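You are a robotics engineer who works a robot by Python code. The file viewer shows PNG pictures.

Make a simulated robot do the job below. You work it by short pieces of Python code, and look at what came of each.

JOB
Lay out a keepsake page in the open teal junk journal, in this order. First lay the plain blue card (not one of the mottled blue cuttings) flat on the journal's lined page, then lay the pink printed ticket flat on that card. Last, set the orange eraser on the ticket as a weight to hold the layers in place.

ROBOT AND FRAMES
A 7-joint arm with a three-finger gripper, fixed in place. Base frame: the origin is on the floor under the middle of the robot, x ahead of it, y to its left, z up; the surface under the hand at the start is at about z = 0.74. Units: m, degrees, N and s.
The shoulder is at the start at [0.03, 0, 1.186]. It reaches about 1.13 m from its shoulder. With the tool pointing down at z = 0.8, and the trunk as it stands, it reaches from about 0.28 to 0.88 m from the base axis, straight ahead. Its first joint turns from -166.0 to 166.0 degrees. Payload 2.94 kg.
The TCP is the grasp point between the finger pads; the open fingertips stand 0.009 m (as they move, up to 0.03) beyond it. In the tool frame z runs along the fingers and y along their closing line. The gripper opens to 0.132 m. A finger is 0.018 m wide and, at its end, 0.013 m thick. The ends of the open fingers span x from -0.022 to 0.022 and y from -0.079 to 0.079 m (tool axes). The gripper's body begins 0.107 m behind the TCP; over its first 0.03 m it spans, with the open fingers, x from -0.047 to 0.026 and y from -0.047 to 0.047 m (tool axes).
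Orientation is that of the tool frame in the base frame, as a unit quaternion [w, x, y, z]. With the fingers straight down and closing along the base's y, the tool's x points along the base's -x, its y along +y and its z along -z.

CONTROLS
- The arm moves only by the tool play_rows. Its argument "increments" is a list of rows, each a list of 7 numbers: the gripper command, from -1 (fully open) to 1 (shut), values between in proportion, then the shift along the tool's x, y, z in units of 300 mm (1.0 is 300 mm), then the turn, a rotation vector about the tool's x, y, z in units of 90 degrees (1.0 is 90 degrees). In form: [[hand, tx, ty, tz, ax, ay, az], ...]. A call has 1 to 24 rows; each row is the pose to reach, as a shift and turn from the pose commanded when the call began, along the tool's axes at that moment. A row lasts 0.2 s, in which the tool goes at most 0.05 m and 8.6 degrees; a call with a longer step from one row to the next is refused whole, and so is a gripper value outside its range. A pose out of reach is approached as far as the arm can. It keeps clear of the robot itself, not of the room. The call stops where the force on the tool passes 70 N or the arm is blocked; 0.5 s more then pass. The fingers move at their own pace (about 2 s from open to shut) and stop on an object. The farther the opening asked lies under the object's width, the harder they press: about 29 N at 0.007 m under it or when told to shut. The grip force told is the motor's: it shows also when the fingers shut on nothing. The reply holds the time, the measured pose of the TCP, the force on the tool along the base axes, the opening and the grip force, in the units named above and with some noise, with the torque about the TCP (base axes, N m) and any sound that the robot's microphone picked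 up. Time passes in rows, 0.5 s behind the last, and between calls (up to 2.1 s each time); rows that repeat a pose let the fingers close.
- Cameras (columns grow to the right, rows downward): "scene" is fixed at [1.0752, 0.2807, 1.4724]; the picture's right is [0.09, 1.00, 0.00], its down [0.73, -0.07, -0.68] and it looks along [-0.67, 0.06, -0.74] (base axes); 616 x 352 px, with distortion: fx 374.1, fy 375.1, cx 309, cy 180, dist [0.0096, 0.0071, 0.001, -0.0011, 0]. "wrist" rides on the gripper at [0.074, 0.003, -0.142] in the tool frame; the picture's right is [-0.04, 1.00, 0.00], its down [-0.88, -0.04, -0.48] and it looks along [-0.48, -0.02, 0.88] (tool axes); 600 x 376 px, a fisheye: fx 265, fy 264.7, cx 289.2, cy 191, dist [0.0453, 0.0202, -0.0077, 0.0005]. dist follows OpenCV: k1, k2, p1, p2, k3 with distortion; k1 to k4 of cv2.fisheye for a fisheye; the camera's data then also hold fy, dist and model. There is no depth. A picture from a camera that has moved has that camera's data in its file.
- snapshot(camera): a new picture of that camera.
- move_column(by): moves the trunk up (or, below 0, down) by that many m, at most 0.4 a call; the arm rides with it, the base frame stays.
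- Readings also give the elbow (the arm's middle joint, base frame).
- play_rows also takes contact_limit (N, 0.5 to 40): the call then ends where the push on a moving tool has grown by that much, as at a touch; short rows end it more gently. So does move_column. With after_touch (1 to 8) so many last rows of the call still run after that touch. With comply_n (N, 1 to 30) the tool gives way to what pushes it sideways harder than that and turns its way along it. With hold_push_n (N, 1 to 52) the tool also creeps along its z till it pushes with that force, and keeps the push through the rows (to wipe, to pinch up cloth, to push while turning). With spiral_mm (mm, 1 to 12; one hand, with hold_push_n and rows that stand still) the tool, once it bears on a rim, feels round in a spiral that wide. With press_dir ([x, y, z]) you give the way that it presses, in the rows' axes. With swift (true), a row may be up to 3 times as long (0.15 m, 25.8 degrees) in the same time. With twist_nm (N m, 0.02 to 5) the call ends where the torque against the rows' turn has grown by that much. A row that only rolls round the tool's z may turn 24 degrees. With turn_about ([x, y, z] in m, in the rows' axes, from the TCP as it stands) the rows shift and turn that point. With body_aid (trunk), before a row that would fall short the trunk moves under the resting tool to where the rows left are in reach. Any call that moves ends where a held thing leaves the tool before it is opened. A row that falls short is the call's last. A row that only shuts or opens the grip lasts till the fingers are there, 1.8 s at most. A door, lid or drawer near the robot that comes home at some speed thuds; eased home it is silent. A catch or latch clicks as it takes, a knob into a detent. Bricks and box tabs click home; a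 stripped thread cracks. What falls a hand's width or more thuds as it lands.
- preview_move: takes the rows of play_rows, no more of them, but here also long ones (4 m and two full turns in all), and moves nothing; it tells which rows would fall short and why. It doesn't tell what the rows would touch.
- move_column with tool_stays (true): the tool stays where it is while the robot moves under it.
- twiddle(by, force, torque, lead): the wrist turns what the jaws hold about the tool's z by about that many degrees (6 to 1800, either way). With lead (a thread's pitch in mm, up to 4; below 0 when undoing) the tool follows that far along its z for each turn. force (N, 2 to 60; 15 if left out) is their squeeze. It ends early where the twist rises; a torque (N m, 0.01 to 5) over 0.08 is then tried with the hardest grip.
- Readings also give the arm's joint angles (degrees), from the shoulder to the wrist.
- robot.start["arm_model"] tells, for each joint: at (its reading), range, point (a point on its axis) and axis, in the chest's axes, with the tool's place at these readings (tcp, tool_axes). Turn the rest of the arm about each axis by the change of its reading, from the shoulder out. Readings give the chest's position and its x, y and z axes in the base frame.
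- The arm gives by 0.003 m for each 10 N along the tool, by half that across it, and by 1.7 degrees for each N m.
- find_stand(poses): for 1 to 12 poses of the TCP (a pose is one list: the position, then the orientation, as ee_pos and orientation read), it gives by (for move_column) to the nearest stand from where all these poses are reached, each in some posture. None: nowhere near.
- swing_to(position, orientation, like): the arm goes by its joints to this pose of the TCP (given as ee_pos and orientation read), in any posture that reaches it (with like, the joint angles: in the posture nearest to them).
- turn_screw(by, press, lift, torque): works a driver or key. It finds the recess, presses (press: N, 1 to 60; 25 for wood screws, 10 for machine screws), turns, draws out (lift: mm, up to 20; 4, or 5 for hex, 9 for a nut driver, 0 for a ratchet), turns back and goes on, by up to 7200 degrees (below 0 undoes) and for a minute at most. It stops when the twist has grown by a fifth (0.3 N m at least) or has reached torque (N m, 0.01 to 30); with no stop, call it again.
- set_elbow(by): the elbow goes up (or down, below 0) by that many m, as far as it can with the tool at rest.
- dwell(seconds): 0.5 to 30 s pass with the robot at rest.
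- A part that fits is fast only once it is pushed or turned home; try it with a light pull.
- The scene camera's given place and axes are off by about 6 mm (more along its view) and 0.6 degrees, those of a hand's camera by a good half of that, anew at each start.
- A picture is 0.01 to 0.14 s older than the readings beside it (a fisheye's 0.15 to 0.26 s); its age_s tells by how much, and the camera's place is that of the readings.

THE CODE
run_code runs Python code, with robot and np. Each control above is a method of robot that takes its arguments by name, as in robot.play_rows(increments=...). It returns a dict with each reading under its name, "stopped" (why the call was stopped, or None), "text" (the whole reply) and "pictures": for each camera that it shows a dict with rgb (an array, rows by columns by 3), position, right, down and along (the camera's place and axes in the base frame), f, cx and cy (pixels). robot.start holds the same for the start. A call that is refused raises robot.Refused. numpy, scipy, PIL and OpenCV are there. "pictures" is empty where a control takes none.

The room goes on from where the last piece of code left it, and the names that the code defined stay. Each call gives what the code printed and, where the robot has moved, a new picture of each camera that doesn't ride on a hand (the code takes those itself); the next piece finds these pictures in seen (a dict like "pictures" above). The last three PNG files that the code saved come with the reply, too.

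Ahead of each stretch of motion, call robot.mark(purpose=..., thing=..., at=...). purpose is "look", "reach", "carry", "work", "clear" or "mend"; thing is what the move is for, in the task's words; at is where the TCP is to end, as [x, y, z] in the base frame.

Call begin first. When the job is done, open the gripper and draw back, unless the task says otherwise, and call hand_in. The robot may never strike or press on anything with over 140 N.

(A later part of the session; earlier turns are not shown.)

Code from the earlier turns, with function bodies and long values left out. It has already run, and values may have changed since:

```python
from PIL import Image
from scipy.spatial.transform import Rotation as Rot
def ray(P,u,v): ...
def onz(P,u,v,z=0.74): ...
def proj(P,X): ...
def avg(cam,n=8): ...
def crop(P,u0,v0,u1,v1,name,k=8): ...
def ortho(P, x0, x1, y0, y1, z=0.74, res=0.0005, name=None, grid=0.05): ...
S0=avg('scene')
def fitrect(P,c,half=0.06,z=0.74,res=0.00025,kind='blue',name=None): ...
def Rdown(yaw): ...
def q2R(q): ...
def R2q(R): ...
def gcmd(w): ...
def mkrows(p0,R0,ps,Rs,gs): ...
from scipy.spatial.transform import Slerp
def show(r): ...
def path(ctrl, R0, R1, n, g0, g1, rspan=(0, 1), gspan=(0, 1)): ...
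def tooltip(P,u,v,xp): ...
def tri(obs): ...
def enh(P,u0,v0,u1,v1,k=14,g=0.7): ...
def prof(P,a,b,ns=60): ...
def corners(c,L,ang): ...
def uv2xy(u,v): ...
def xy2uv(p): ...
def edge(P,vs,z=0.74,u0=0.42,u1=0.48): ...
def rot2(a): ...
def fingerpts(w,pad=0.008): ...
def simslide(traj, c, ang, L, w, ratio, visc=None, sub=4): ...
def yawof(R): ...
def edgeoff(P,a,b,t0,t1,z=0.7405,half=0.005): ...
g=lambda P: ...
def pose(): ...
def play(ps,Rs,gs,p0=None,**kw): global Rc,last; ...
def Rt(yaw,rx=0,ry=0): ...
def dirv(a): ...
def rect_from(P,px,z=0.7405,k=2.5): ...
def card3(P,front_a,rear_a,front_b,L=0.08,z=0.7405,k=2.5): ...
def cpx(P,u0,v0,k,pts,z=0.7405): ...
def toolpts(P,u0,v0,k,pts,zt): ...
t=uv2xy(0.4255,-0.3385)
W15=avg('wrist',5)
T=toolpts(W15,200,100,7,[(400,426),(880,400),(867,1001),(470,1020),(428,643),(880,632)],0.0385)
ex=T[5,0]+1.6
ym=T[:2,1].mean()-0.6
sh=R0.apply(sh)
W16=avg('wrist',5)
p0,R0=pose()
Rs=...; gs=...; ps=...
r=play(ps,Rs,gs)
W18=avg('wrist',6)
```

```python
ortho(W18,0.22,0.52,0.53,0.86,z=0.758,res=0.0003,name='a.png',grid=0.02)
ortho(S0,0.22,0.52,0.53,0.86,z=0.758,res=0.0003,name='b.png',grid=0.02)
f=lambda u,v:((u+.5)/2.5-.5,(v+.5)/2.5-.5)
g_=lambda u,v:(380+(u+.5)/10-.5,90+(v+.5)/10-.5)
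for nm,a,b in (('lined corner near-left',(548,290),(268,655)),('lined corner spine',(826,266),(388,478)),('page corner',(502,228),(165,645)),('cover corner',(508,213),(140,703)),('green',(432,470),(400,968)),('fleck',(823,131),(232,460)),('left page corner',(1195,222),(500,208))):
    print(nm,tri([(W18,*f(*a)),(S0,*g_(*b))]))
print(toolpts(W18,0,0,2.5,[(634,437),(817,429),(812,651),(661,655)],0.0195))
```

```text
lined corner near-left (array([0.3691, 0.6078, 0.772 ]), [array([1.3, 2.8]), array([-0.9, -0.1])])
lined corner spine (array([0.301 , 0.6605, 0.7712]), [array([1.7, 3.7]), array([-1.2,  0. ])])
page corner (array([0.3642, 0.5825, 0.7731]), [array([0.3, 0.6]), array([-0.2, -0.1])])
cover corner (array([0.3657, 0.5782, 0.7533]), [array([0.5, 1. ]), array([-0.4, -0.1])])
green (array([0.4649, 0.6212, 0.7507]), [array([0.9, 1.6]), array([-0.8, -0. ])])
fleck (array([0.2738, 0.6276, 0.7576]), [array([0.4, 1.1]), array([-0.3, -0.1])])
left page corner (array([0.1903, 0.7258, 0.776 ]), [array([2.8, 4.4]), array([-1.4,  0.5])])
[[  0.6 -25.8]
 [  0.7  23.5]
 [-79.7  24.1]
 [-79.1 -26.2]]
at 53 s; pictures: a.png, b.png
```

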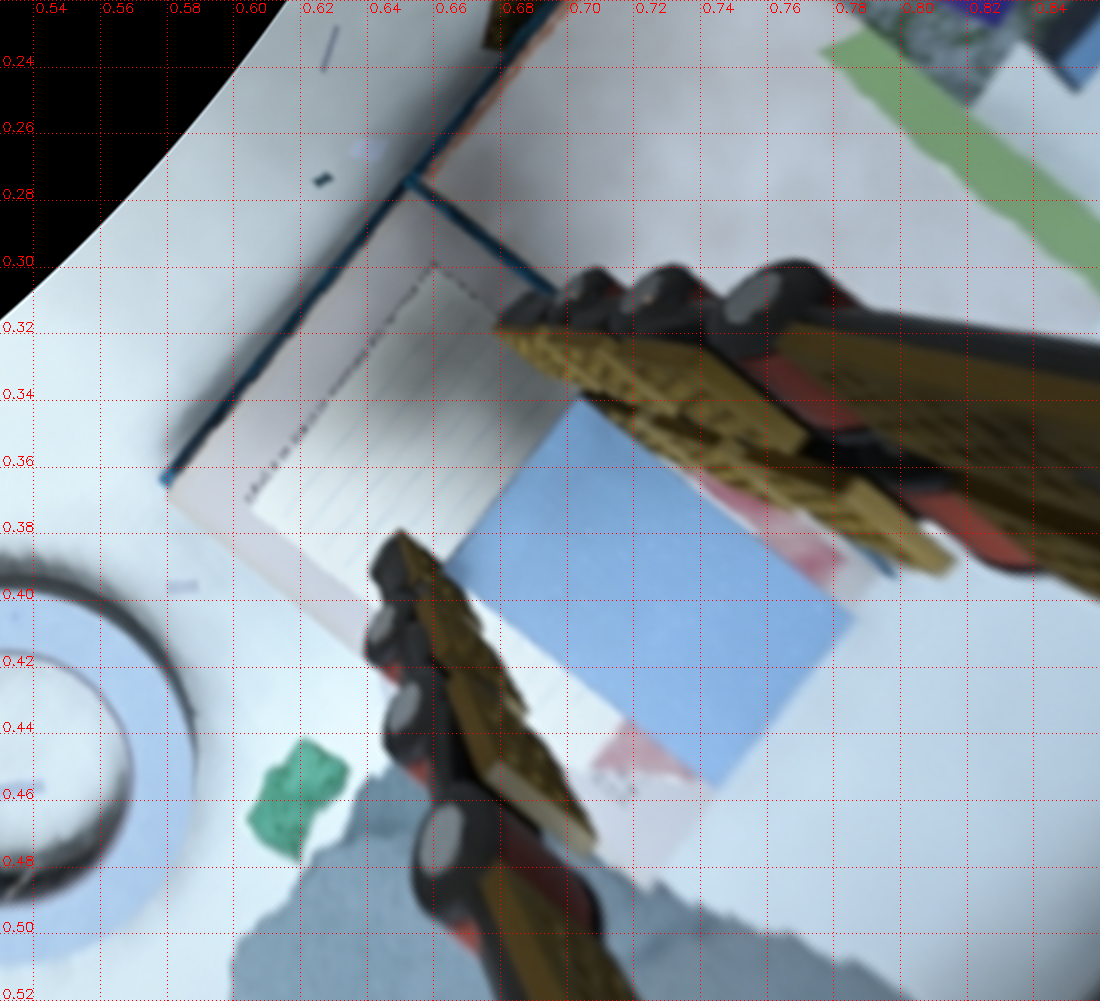

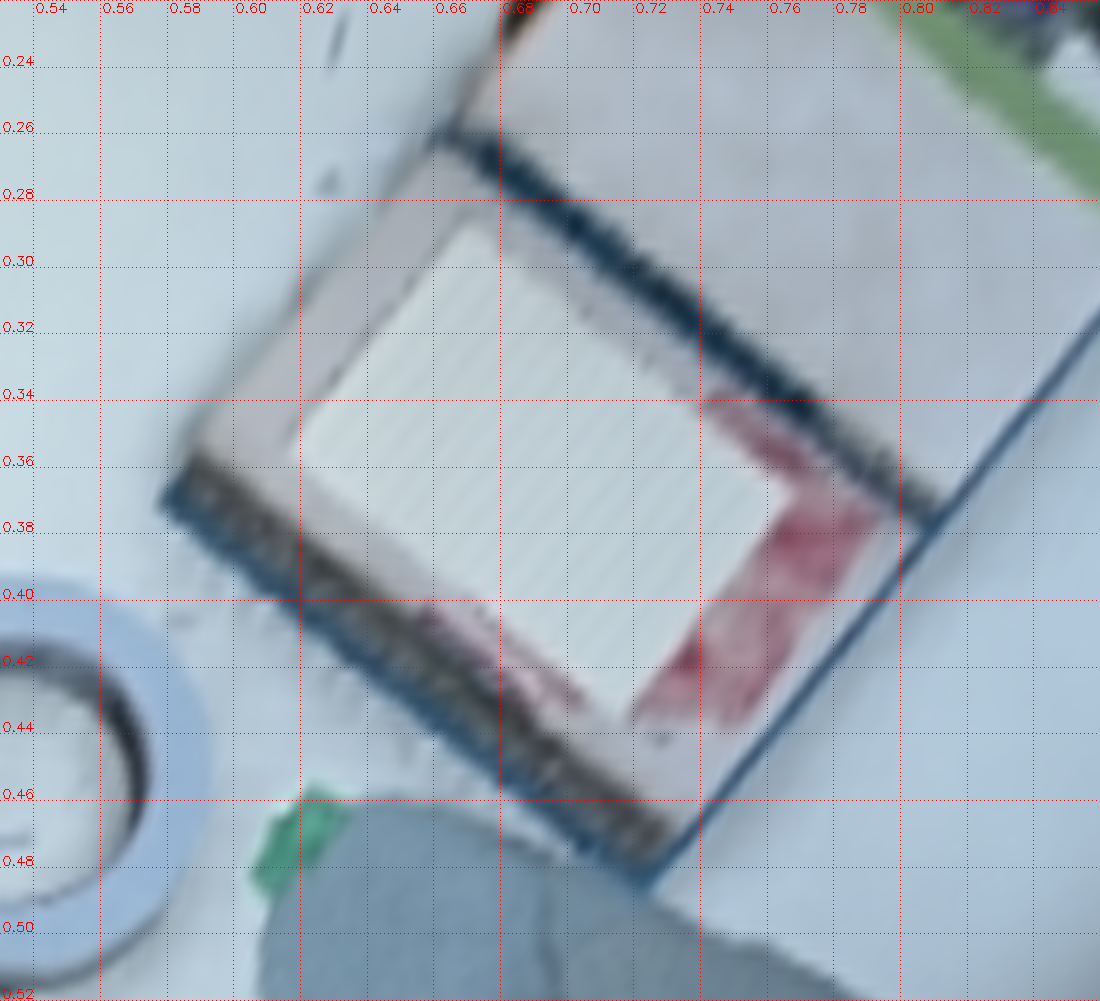

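```python
p0,R0=pose()
t=np.array([0.3531,0.6574]); Rp=Rt(141.5,0,10)
robot.mark(purpose='carry',thing='plain blue card',at=[t[0],t[1],0.792])
zs=[0.826,0.820,0.814,0.808,0.803,0.7995,0.797]+list(0.7955-0.0012*np.arange(11))
fr=[0.2,0.45,0.7,0.9,1]+[1]*13
sl=Slerp([0,1],Rot.concatenate([R0,Rp]))
ps=[list(p0[:2]+(t-p0[:2])*f)+[z] for f,z in zip(fr,zs)]; Rs=[sl(f) for f in fr]
print(robot.preview_move(increments=mkrows(p0,R0,ps,Rs,[gcmd(0.0475)]*len(ps)))['text'])
r=play(ps,Rs,[gcmd(0.0475)]*len(ps),contact_limit=2.0)
W19=avg('wrist',6); S19=avg('scene',6)
Image.fromarray(W19['rgb']).resize((1500,940),Image.LANCZOS).save('w.png')
crop(S19,380,90,510,200,'c.png',9)
```

```text
every row is in reach
t 57.4 pos [0.3534, 0.6557, 0.7876] yaw 141.1 z-tilt [-5.96 -7.66] F [0.4, -1.4, 1.1] M [0.01, -0.03, 0.01] open 0.0497 gf 6.1 stopped stopped in row 17: the force on the tool changed by as much as was asked; the commanded pose now lies on the row's line, as far along as the tool got
at 57 s; pictures: scene, w.png, c.png
```

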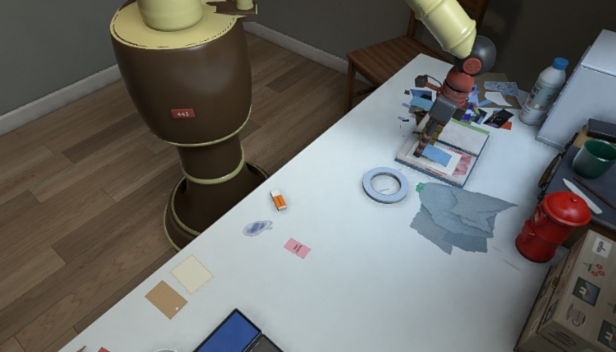

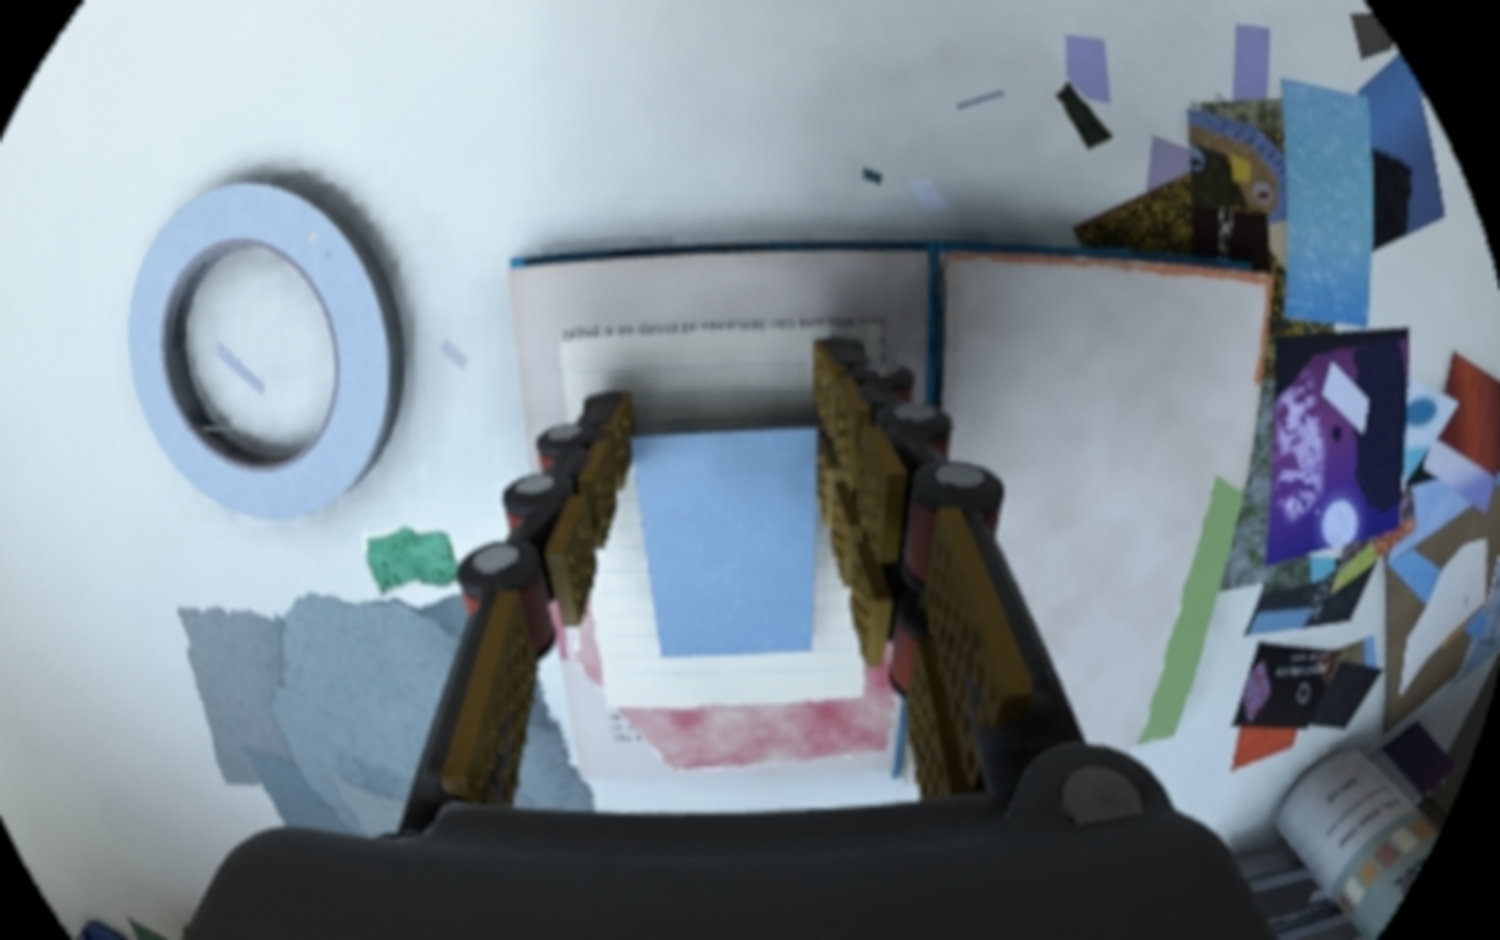

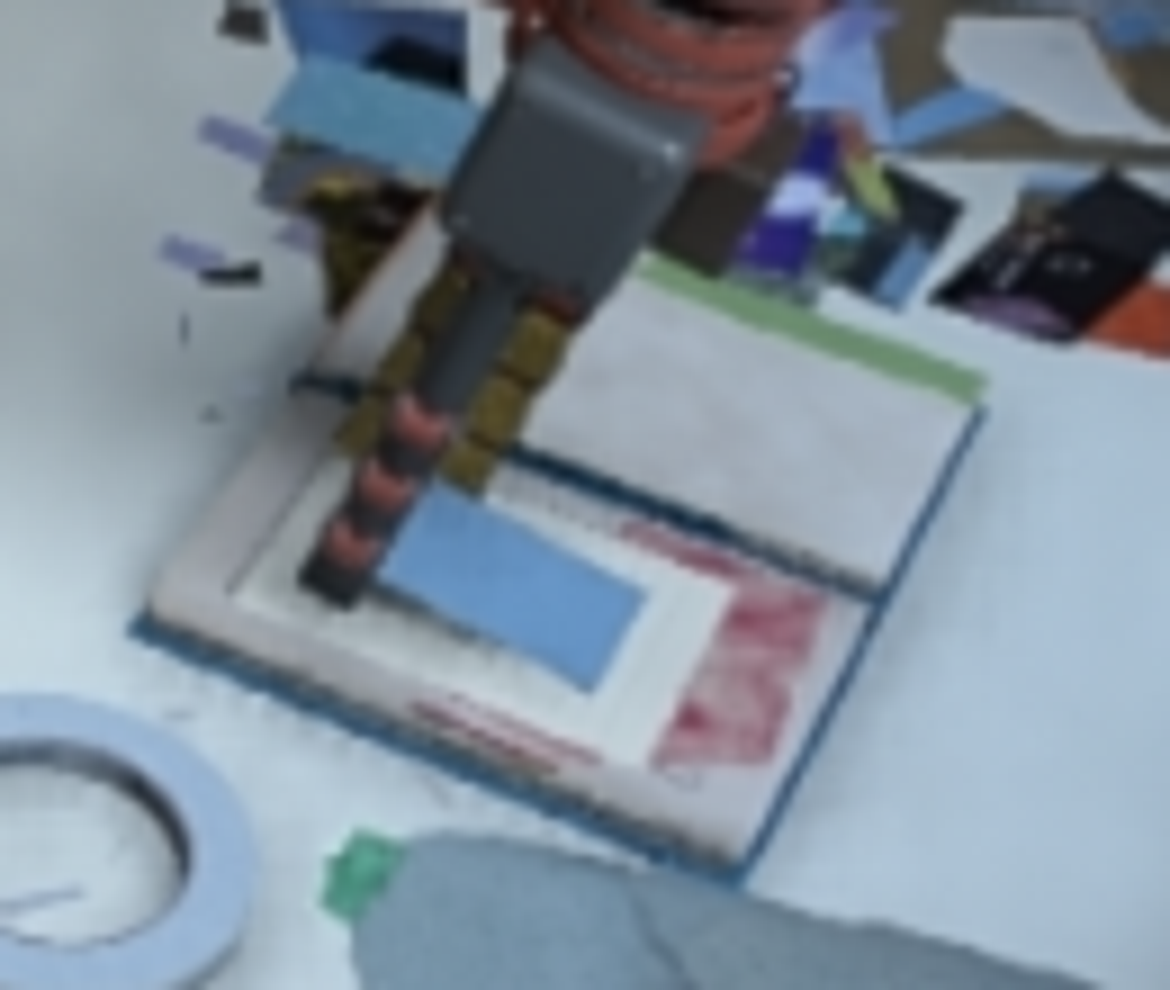

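```python
p0,R0=pose()
robot.mark(purpose='clear',thing='plain blue card',at=list(p0+[0.005,-0.012,0.05]))
dz=[0,0,0,0.002,0.005,0.010,0.018,0.029,0.041,0.05]
ws=[0.053,0.060]+[0.060]*8
fr=[0,0,0,0,0,0,0.1,0.35,0.7,1]
sl=Slerp([0,1],Rot.concatenate([R0,Rdown(141)]))
r=play([p0+[0.005*f,-0.012*f,d] for d,f in zip(dz,fr)],[sl(f) for f in fr],[gcmd(w) for w in ws])
W20=avg('wrist',6); S20=avg('scene',6)
Image.fromarray(W20['rgb']).resize((1500,940),Image.LANCZOS).save('w.png')
crop(S20,380,90,510,200,'c.png',9)
```

```text
t 60.0 pos [0.3594, 0.6444, 0.8378] yaw 140.7 z-tilt [0.31 0.15] F [0.3, 0.4, -0.2] M [0.01, 0.01, 0.02] open 0.0601 gf 0.0 stopped None
at 60 s; pictures: scene, w.png, c.png
```

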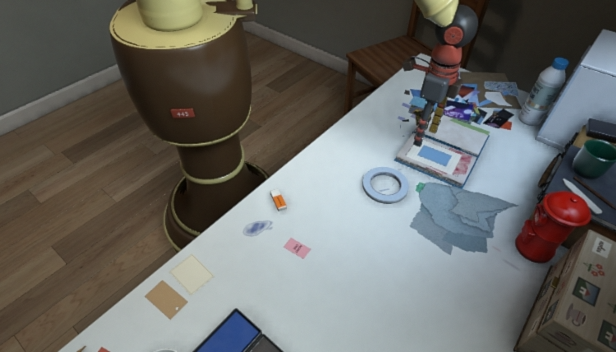

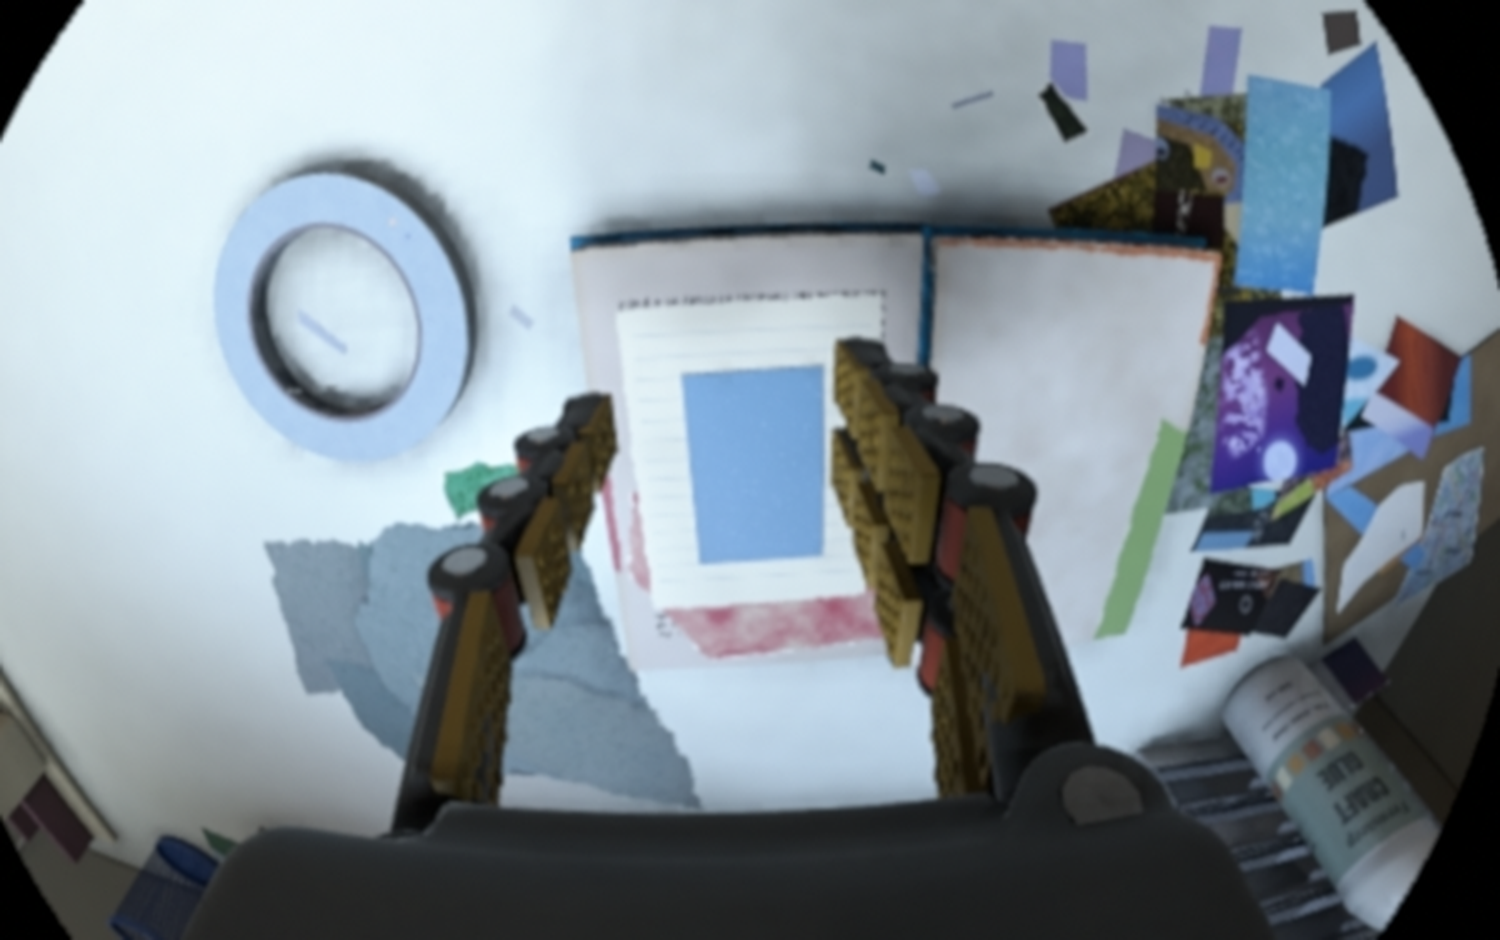

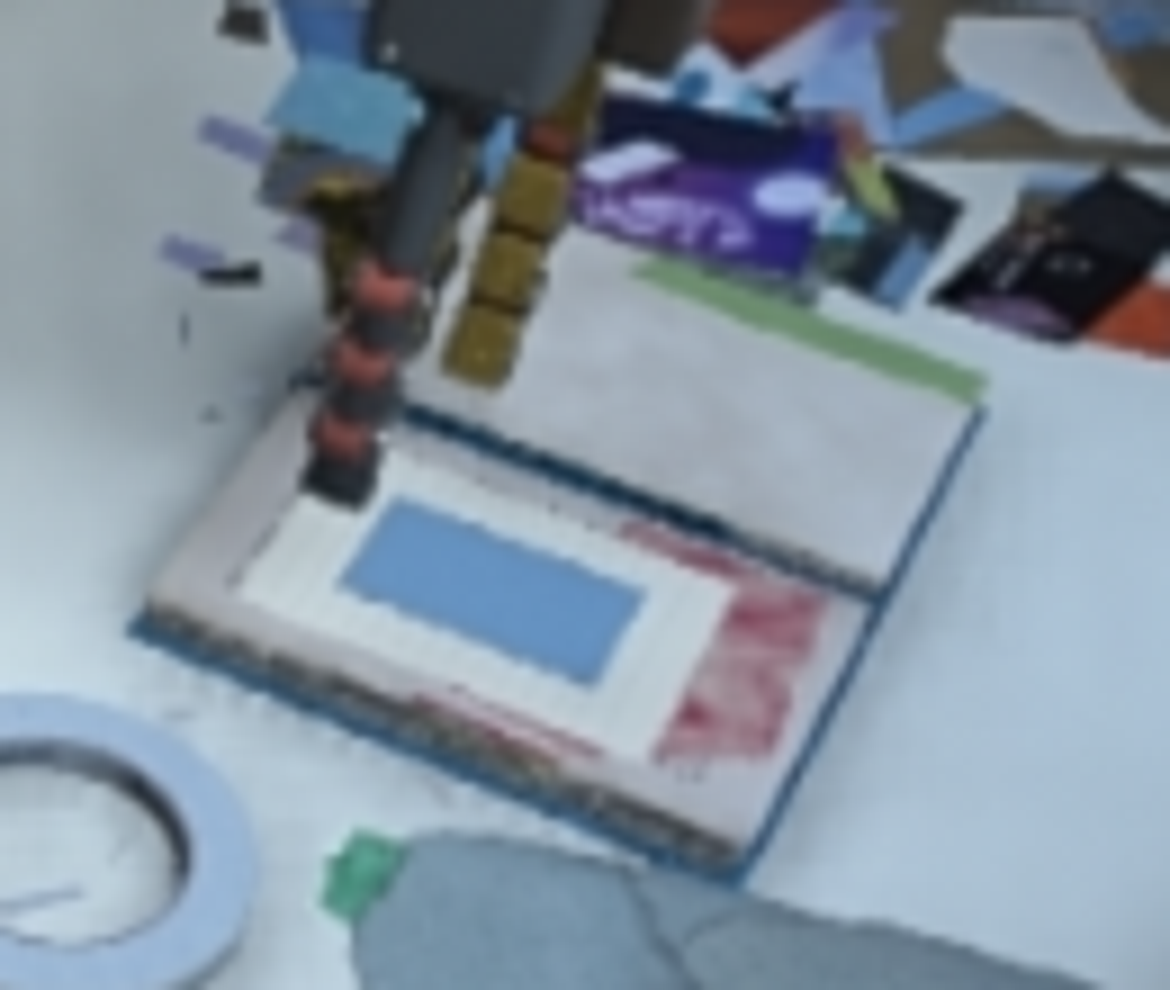

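```python
print('card on page',rect_from(W20,[(681,374),(700,565),(823,555),(824,364)],z=0.758))
p0,R0=pose()
tk=np.array([0.621,0.2943]); t=tk+0.0105*dirv(50.5)
robot.mark(purpose='reach',thing='pink printed ticket',at=[t[0],t[1],0.768])
ps,Rs,gs=path([p0,[0.44,0.53,0.86],[0.60,0.32,0.85],list(t)+[0.783]],R0,Rt(140.5,0,0.8),15,gcmd(0.060),gcmd(0.010),gspan=(0.1,0.7))
r=play(ps,Rs,gs)
W21=avg('wrist',6)
crop(W21,220,100,360,230,'a.png',8)
```

```text
card on page (array([0.3785, 0.6869]), np.float64(0.0832), np.float64(0.051), np.float64(51.9), np.float64(143.2))
t 63.4 pos [0.6252, 0.3006, 0.7827] yaw 140.6 z-tilt [-0.12 -0.56] F [-0.9, 0.5, 0.6] M [-0.02, -0.01, -0.02] open 0.0098 gf 0.0 stopped None
at 63 s; pictures: scene, a.png
```

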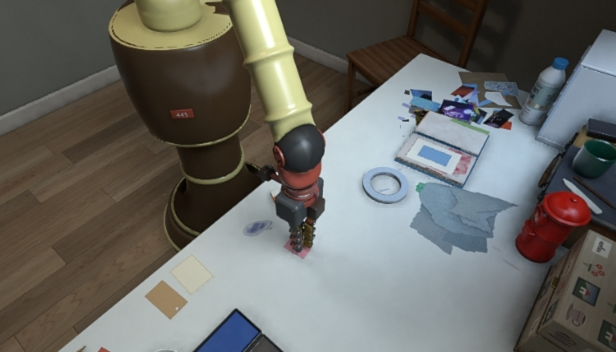

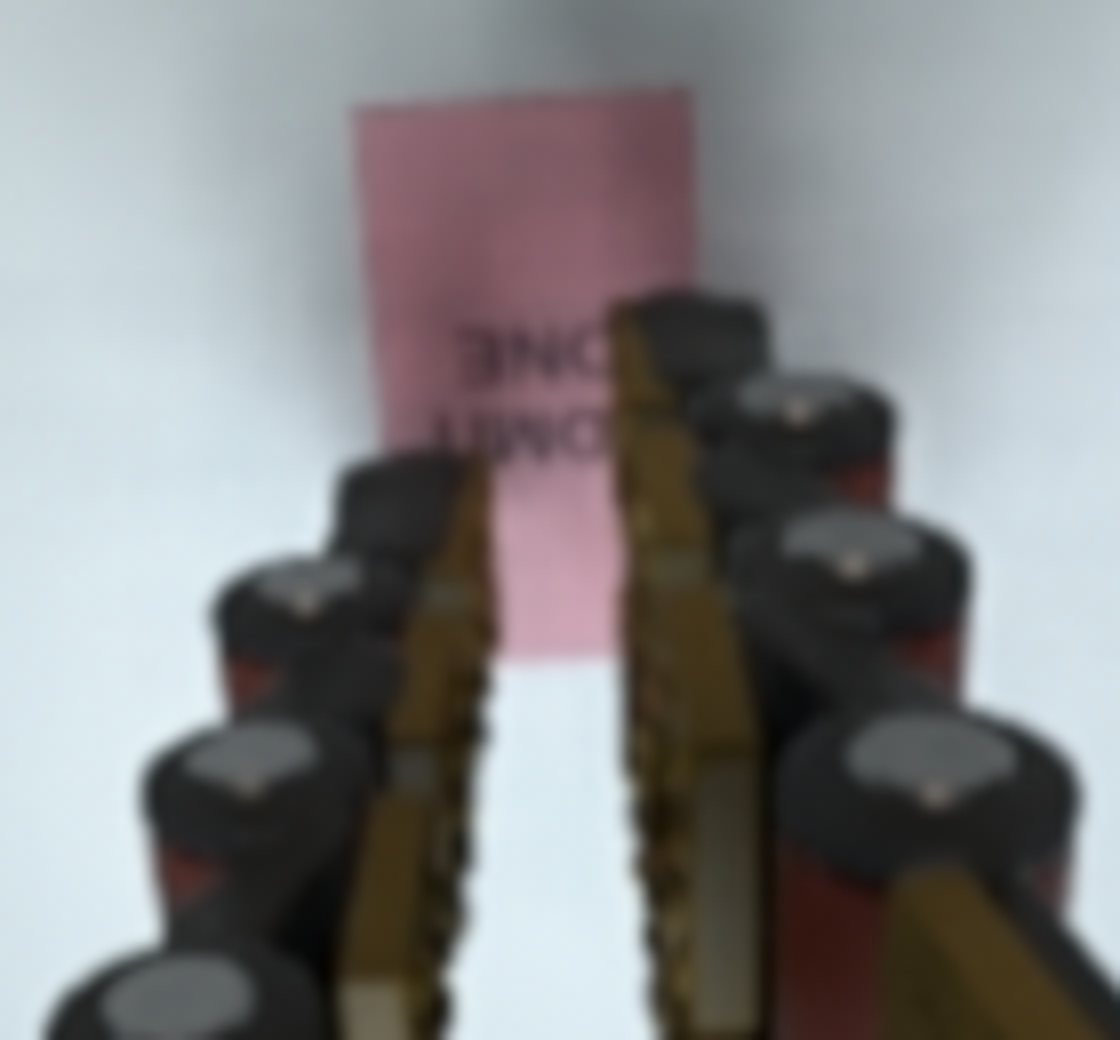

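```python
T=toolpts(W21,220,100,8,[(353,105),(692,88),(560,659)],0.0425); print(T.tolist())
sh=[(T[2,0]+1.6+18)/1000,(T[:2,1].mean()+0.3)/1000,0]; print(sh)
p0,R0=pose(); sh=R0.apply(sh); sh[2]=0
robot.mark(purpose='reach',thing='pink printed ticket',at=list(p0[:2]+sh[:2])+[0.768])
dz=[0.004,0.008,0.011]+list(0.0128+0.0012*np.arange(8))
r=play([p0+sh-[0,0,d] for d in dz],[R0]*len(dz),[gcmd(0.010)]*len(dz),contact_limit=3)
if r['stopped']:
    p0,R0=pose(); z=p0[2]; print(xy2uv(p0))
    robot.mark(purpose='carry',thing='pink printed ticket',at=list(uv2xy(0.462,-0.298))+[z])
    ps,Rs,gs=path([p0,list(uv2xy(0.63,-0.262))+[z],list(uv2xy(0.605,-0.292))+[z],list(uv2xy(0.578,-0.296))+[z]],R0,Rt(135,0,0.8),21,gcmd(0.01),gcmd(0.01))
    r=play([p0,p0]+list(ps),[R0,R0]+list(Rs),[gcmd(0.01)]*23,hold_push_n=7)
W22=avg('wrist',6); S22=avg('scene',6)
crop(W22,220,100,380,250,'a.png',7)
ortho(S22,0.52,0.70,0.1,0.32,res=0.00025,name='b.png',grid=0.02)
```

```text
[[37.0, -16.0], [37.1, 13.9], [-18.4, -0.1]]
[np.float64(0.001200000000000003), np.float64(-0.0007499999999999998), 0]
t 65.7 pos [0.6254, 0.299, 0.7686] yaw 140.6 z-tilt [-0.12 -0.56] F [-0.5, -0.2, 1.1] M [0.01, -0.01, 0.05] open 0.0098 gf 0.1 stopped stopped in row 9: the force on the tool changed by as much as was asked; the commanded pose now lies on the row's line, as far along as the tool got
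[ 0.65364951 -0.23079965]
t 70.6 pos [0.6179, 0.2009, 0.769] yaw 134.8 z-tilt [-0.06 -0.15] F [1.8, 1.2, 5.9] M [0.13, -0.04, 0.01] open 0.0095 gf 0.0 stopped None
at 71 s; pictures: scene, a.png, b.png
```

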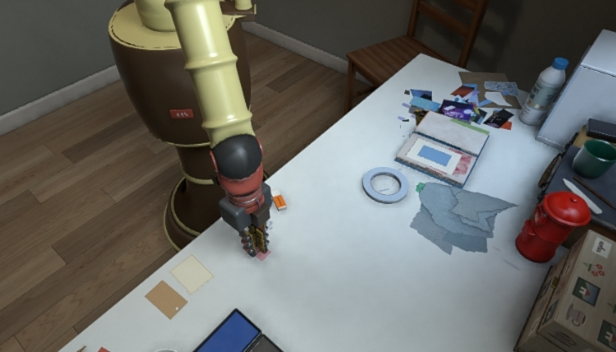

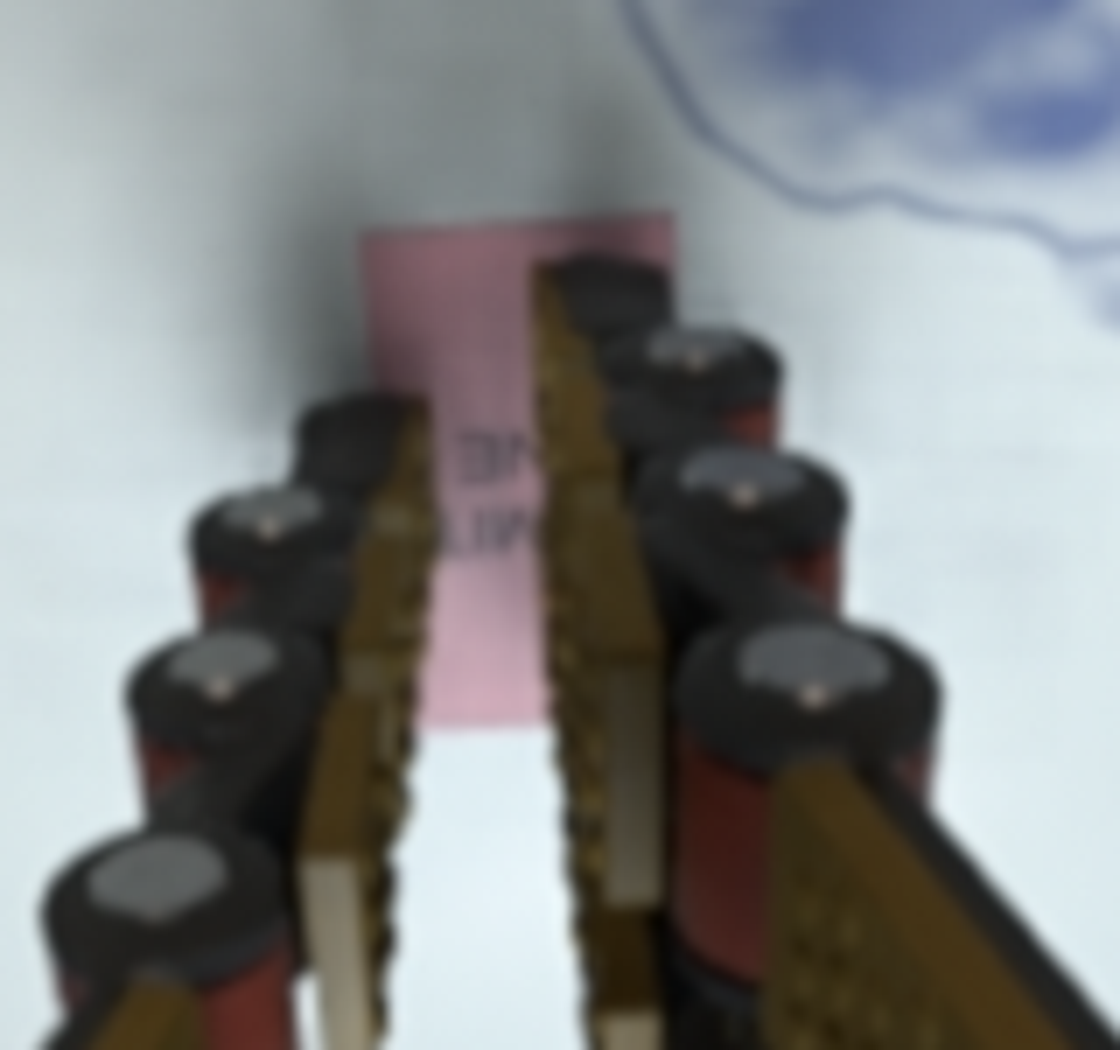

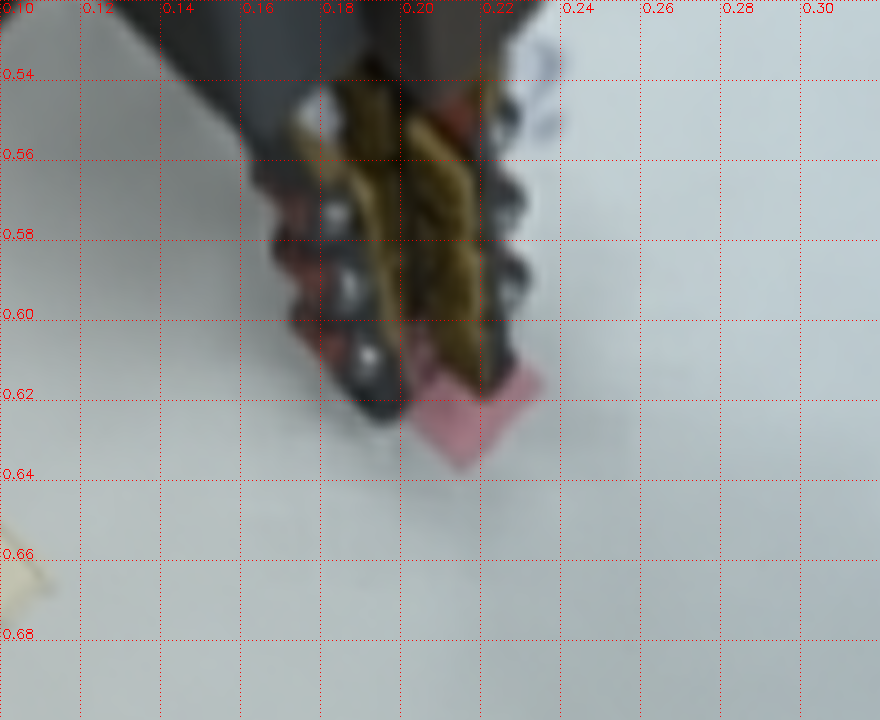

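```python
T=toolpts(W22,220,100,7,[(360,234),(677,210),(485,727)],0.0283); print(T.tolist())
p0,R0=pose(); z=p0[2]
robot.mark(purpose='carry',thing='pink printed ticket',at=list(uv2xy(0.44,-0.298))+[z])
ps,Rs,gs=path([p0,list(p0[:2]+uv2xy(-0.105,-0.003))+[z]],R0,R0,24,gcmd(0.01),gcmd(0.01))
r=play(ps,Rs,gs,hold_push_n=9)
W23=avg('wrist',6)
crop(W23,220,100,380,250,'a.png',7)
```

```text
[[25.9, -11.8], [27.0, 18.3], [-29.0, -2.3]]
t 75.6 pos [0.547, 0.1255, 0.7685] yaw 134.8 z-tilt [ 0.09 -0.21] F [2.8, 1.4, 10.7] M [0.11, -0.03, -0.06] open 0.0095 gf 0.2 stopped None
at 76 s; pictures: scene, a.png
```

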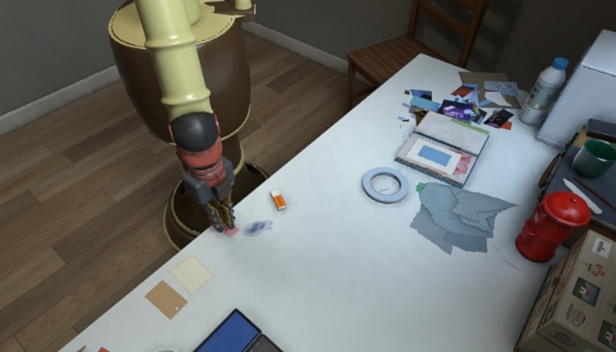

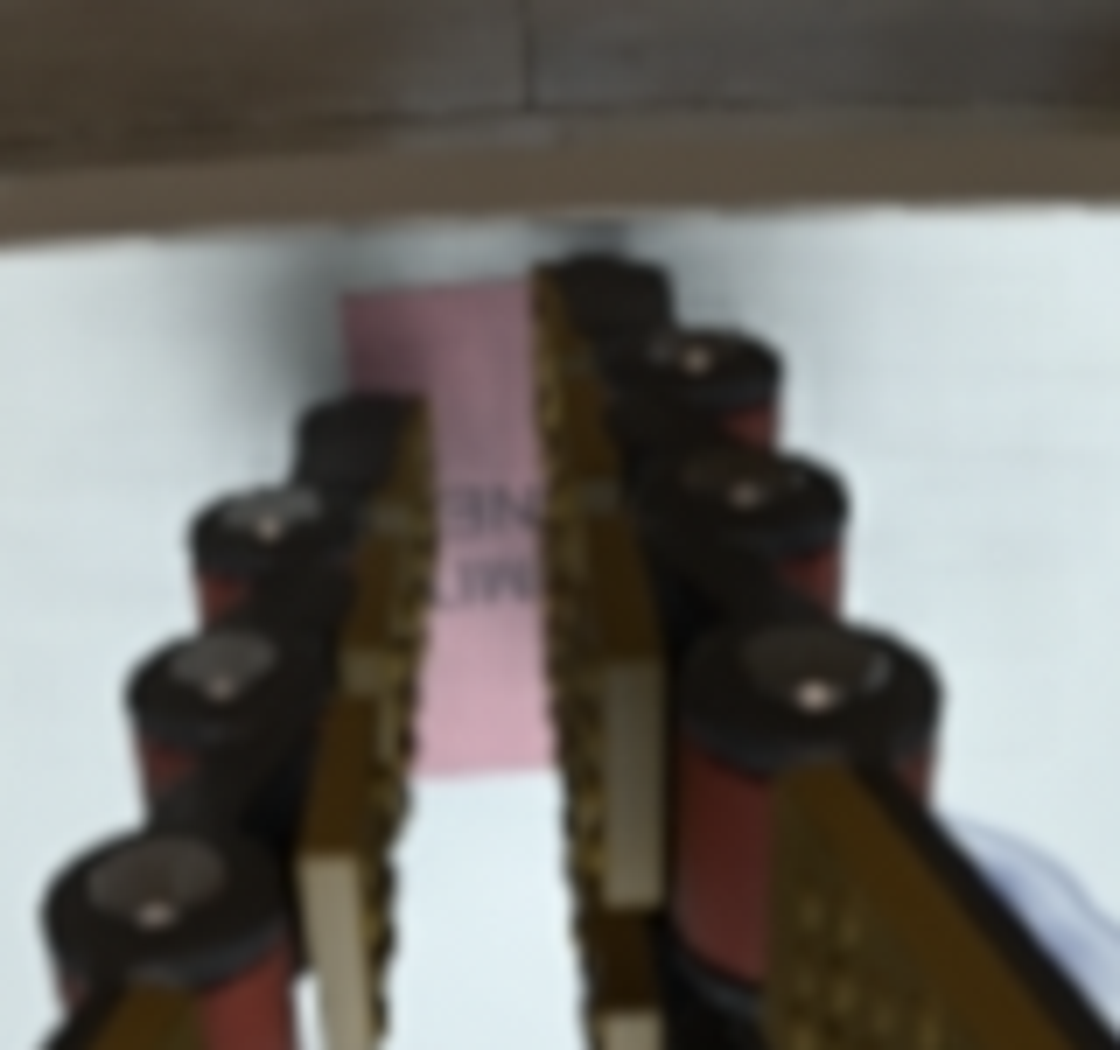

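```python
T=toolpts(W23,220,100,7,[(342,296),(528,278),(485,775),(342,229),(528,219),(100,243),(900,207)],0.0283); print(T.tolist())
gap=((T[3,0]-T[0,0])+(T[4,0]-T[1,0]))/2000; du=gap+0.0255; print(gap,du)
p0,R0=pose(); z=p0[2]
robot.mark(purpose='carry',thing='pink printed ticket',at=list(p0[:2]+uv2xy(-du,0))+[z])
ps,Rs,gs=path([p0,list(p0[:2]+uv2xy(-du,0))+[z]],R0,Rt(134,0,1.0),10,gcmd(0.01),gcmd(0.01))
r=play(ps,Rs,gs,hold_push_n=7)
W24=avg('wrist',8); S24=avg('scene',8)
crop(W24,220,100,380,250,'a.png',7)
ortho(S24,0.46,0.60,0.04,0.2,res=0.0002,name='b.png',grid=0.02)
```

```text
[[20.2, -12.9], [21.2, 5.1], [-35.0, -1.5], [26.9, -12.4], [27.1, 5.3], [27.0, -35.9], [27.3, 41.0]]
0.006300000000000001 0.0318
t 77.9 pos [0.5221, 0.1036, 0.7677] yaw 133.8 z-tilt [-0.23 -0.34] F [1.1, 1.7, 6.1] M [0.12, -0.11, 0.03] open 0.0095 gf 0.1 stopped None
at 78 s; pictures: scene, a.png, b.png
```

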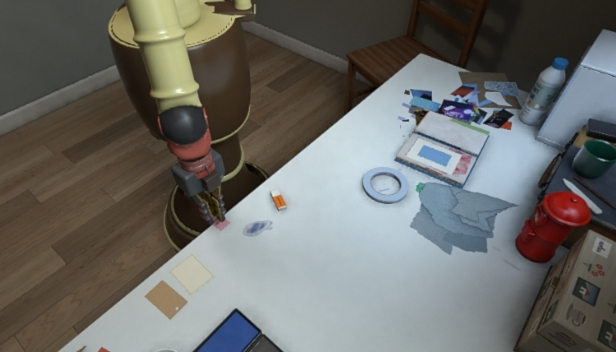

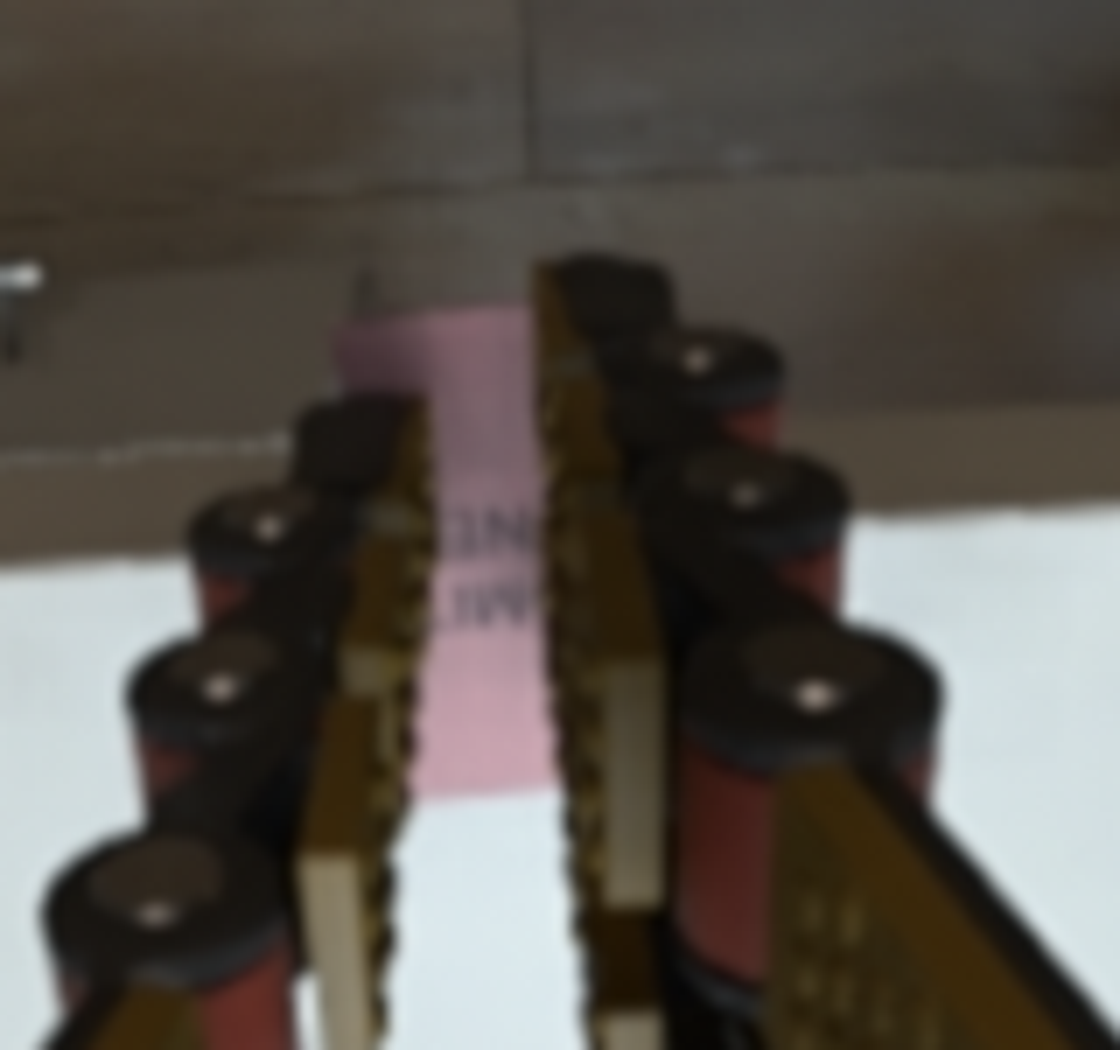

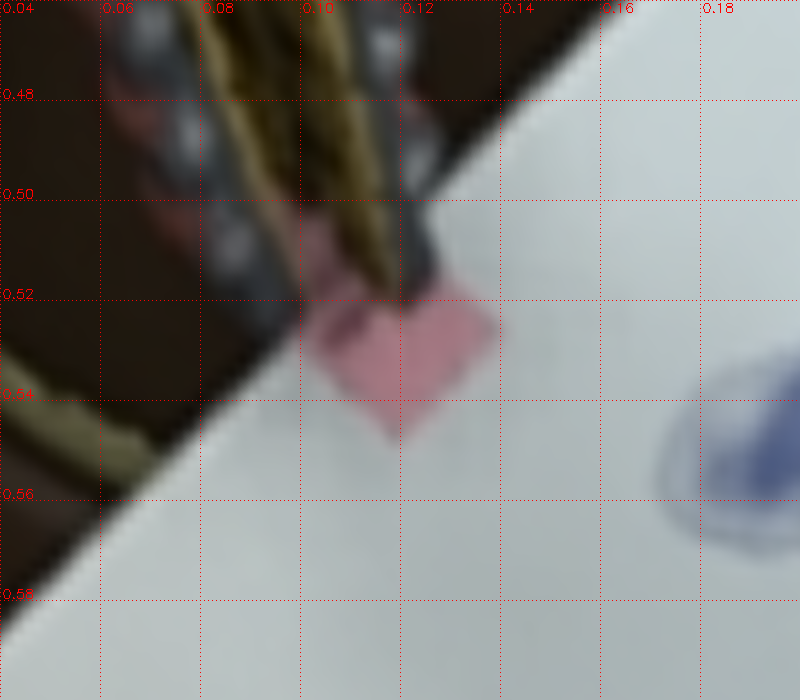

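```python
T=toolpts(W24,220,100,7,[(333,325),(528,304),(420,799),(555,787),(20,569),(190,557),(850,517),(1100,503)],0.0283); print(T.tolist())
ed=np.polyfit(T[4:,1],T[4:,0],1); print(ed,np.degrees(ed[0]))
for p in T[:4]: print(p[0]-np.polyval(ed,p[1]))
print(cpx(W24,220,100,7,[(333,325),(528,304),(420,799),(555,787),(20,569),(190,557),(850,517),(1100,503)]).round(4))
```

```text
[[16.9, -16.1], [18.1, 3.0], [-38.5, -10.9], [-37.5, 4.0], [-8.1, -51.3], [-7.6, -33.0], [-6.0, 35.3], [-5.3, 62.2]]
[ 0.02433673 -6.83031121] 1.3943919789462562
24.122132583262626
24.857301019328805
-31.404418418436634
-30.767035711767207
[[ 0.4247 -0.3116]
 [ 0.4239 -0.2926]
 [ 0.4796 -0.3076]
 [ 0.479  -0.2927]
 [ 0.4487 -0.3471]
 [ 0.4486 -0.3289]
 [ 0.4484 -0.261 ]
 [ 0.4482 -0.2343]]
at 78 s; pictures: none, as the robot has not moved
```

```python
p0,R0=pose()
t=uv2xy(0.4235,-0.2975)
robot.mark(purpose='reach',thing='pink printed ticket',at=[t[0],t[1],0.761])
b=np.r_[uv2xy(0.0007,0),0]
ps,Rs,gs=path([p0+b+[0,0,0.008],p0+[0,0,0.018],list(t)+[0.786],list(t)+[0.780]],R0,Rt(137.5,0,0.2),5,gcmd(0.04),gcmd(0.04))
r=play([p0+b+[0,0,0.002],p0+b+[0,0,0.0045],p0+b+[0,0,0.008]]+list(ps),[R0]*3+list(Rs),[gcmd(0.01)]*3+list(gs))
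W25=avg('wrist',8)
crop(W25,220,120,370,250,'a.png',8)
```

```text
t 80.0 pos [0.5107, 0.0872, 0.7783] yaw 137.2 z-tilt [ 0.14 -0.32] F [0.1, -0.1, -0.8] M [-0.01, 0.02, -0.02] open 0.04 gf 0.1 stopped None
at 80 s; pictures: scene, a.png
```

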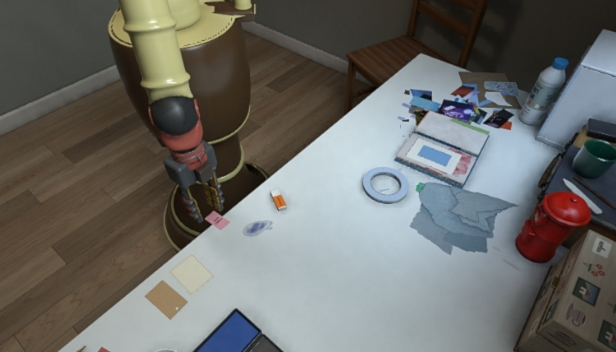

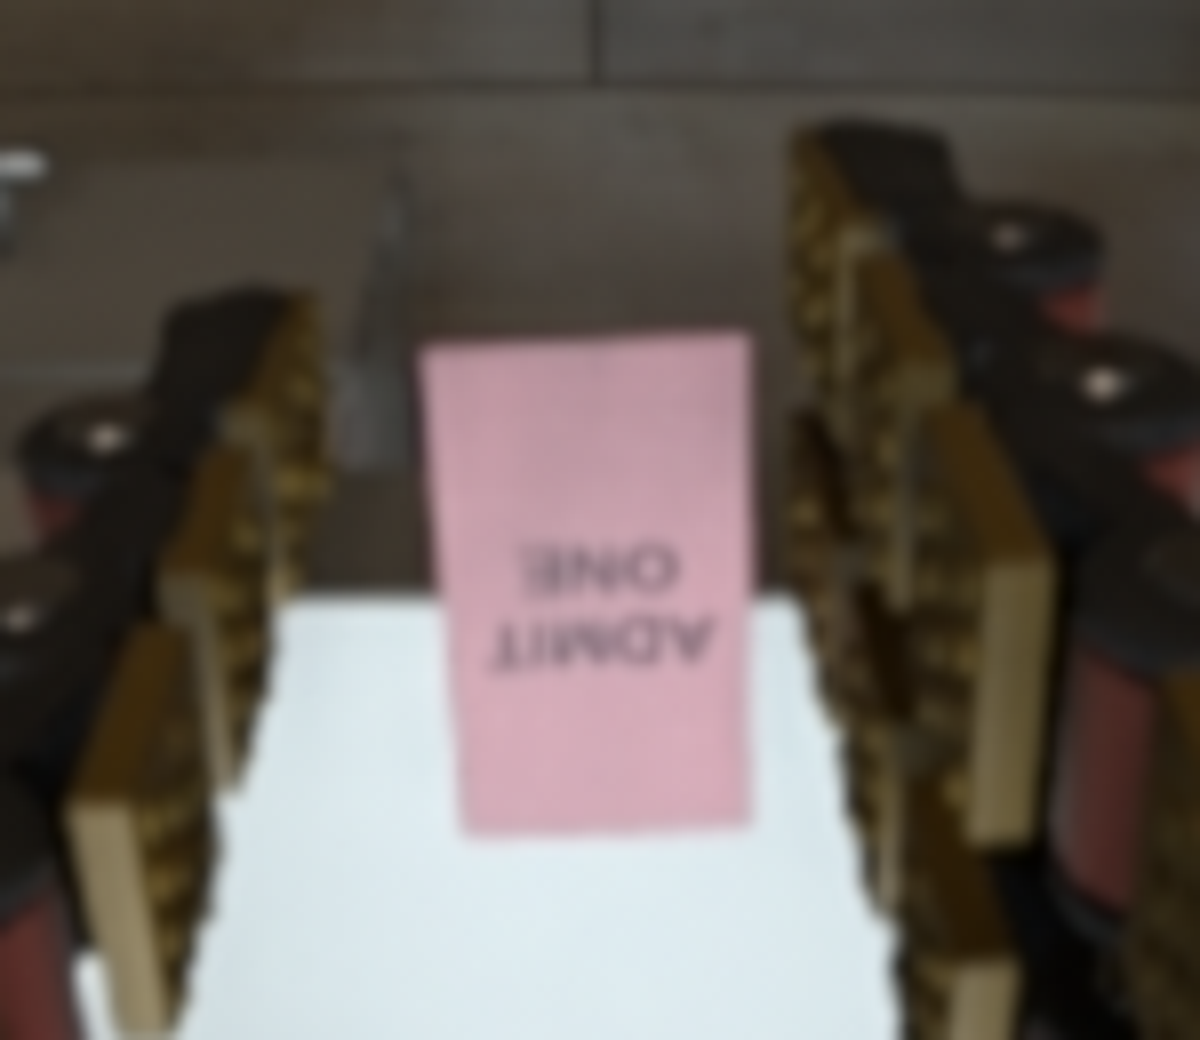

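```python
T=toolpts(W25,220,120,8,[(418,348),(751,329),(750,826),(462,838),(437,597),(755,595),(290,599)],0.038); print(T.tolist())
tp=toolpts(W25,220,120,8,[(793,135),(790,575),(320,295),(332,487)],0.030); print(tp.tolist())
ex=T[5,0]+1.6; ym=(T[0,1]+T[1,1]+T[4,1]+T[5,1])/4-tp[:,1].mean()
sh=[(ex+24.1)/1000,ym/1000,0]; print(sh)
p0,R0=pose(); sh=R0.apply(sh); sh[2]=0
robot.mark(purpose='reach',thing='pink printed ticket',at=list(p0+sh-[0,0,0.017]))
r=play([p0+sh*0.8-[0,0,0.002]]+[p0+sh-[0,0,d] for d in (0.005,0.009,0.0135,0.017)],[R0]*5,[gcmd(0.040)]*5,contact_limit=2.5)
if not r['stopped']:
    p0,R0=pose()
    r=play([p0]*4,[R0]*4,[gcmd(w) for w in (0.035,0.031,0.0275,0.0275)])
W26=avg('wrist',5)
crop(W26,220,120,370,250,'a.png',7)
if not r['stopped'] and r['finger_force']>3:
    p0,R0=pose()
    robot.mark(purpose='carry',thing='pink printed ticket',at=[0.36,0.666,0.792])
    r=play([p0+[0,0,d] for d in (0.003,0.008,0.013)],[R0]*3,[gcmd(0.0275)]*3)
    W27=avg('wrist',5)
    crop(W27,220,120,370,250,'b.png',7)
```

```text
[[0.4, -12.6], [1.0, 18.1], [-54.8, 18.0], [-54.9, -12.2], [-25.9, -12.7], [-27.1, 18.4], [-25.5, -27.2]]
[[21.9, 21.2], [-20.6, 21.0], [9.1, -20.1], [-9.6, -20.8]]
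[np.float64(-0.0013999999999999987), np.float64(0.002475), 0]
t 81.4 pos [0.5096, 0.0895, 0.7619] yaw 137.2 z-tilt [ 0.03 -0.36] F [0.8, -0.3, 0.5] M [-0.02, 0.01, -0.01] open 0.04 gf 0.0 stopped None
t 83.0 pos [0.5098, 0.0896, 0.7618] yaw 137.2 z-tilt [ 0.15 -0.06] F [0.3, 0.8, 0.0] M [0.04, -0.01, -0.02] open 0.0298 gf 6.6 stopped None
t 84.1 pos [0.5095, 0.0905, 0.7743] yaw 137.2 z-tilt [ 0.15 -0.06] F [-0.3, 0.4, -0.7] M [-0.03, 0.01, 0.01] open 0.0298 gf 6.1 stopped None
at 84 s; pictures: scene, a.png, b.png
```

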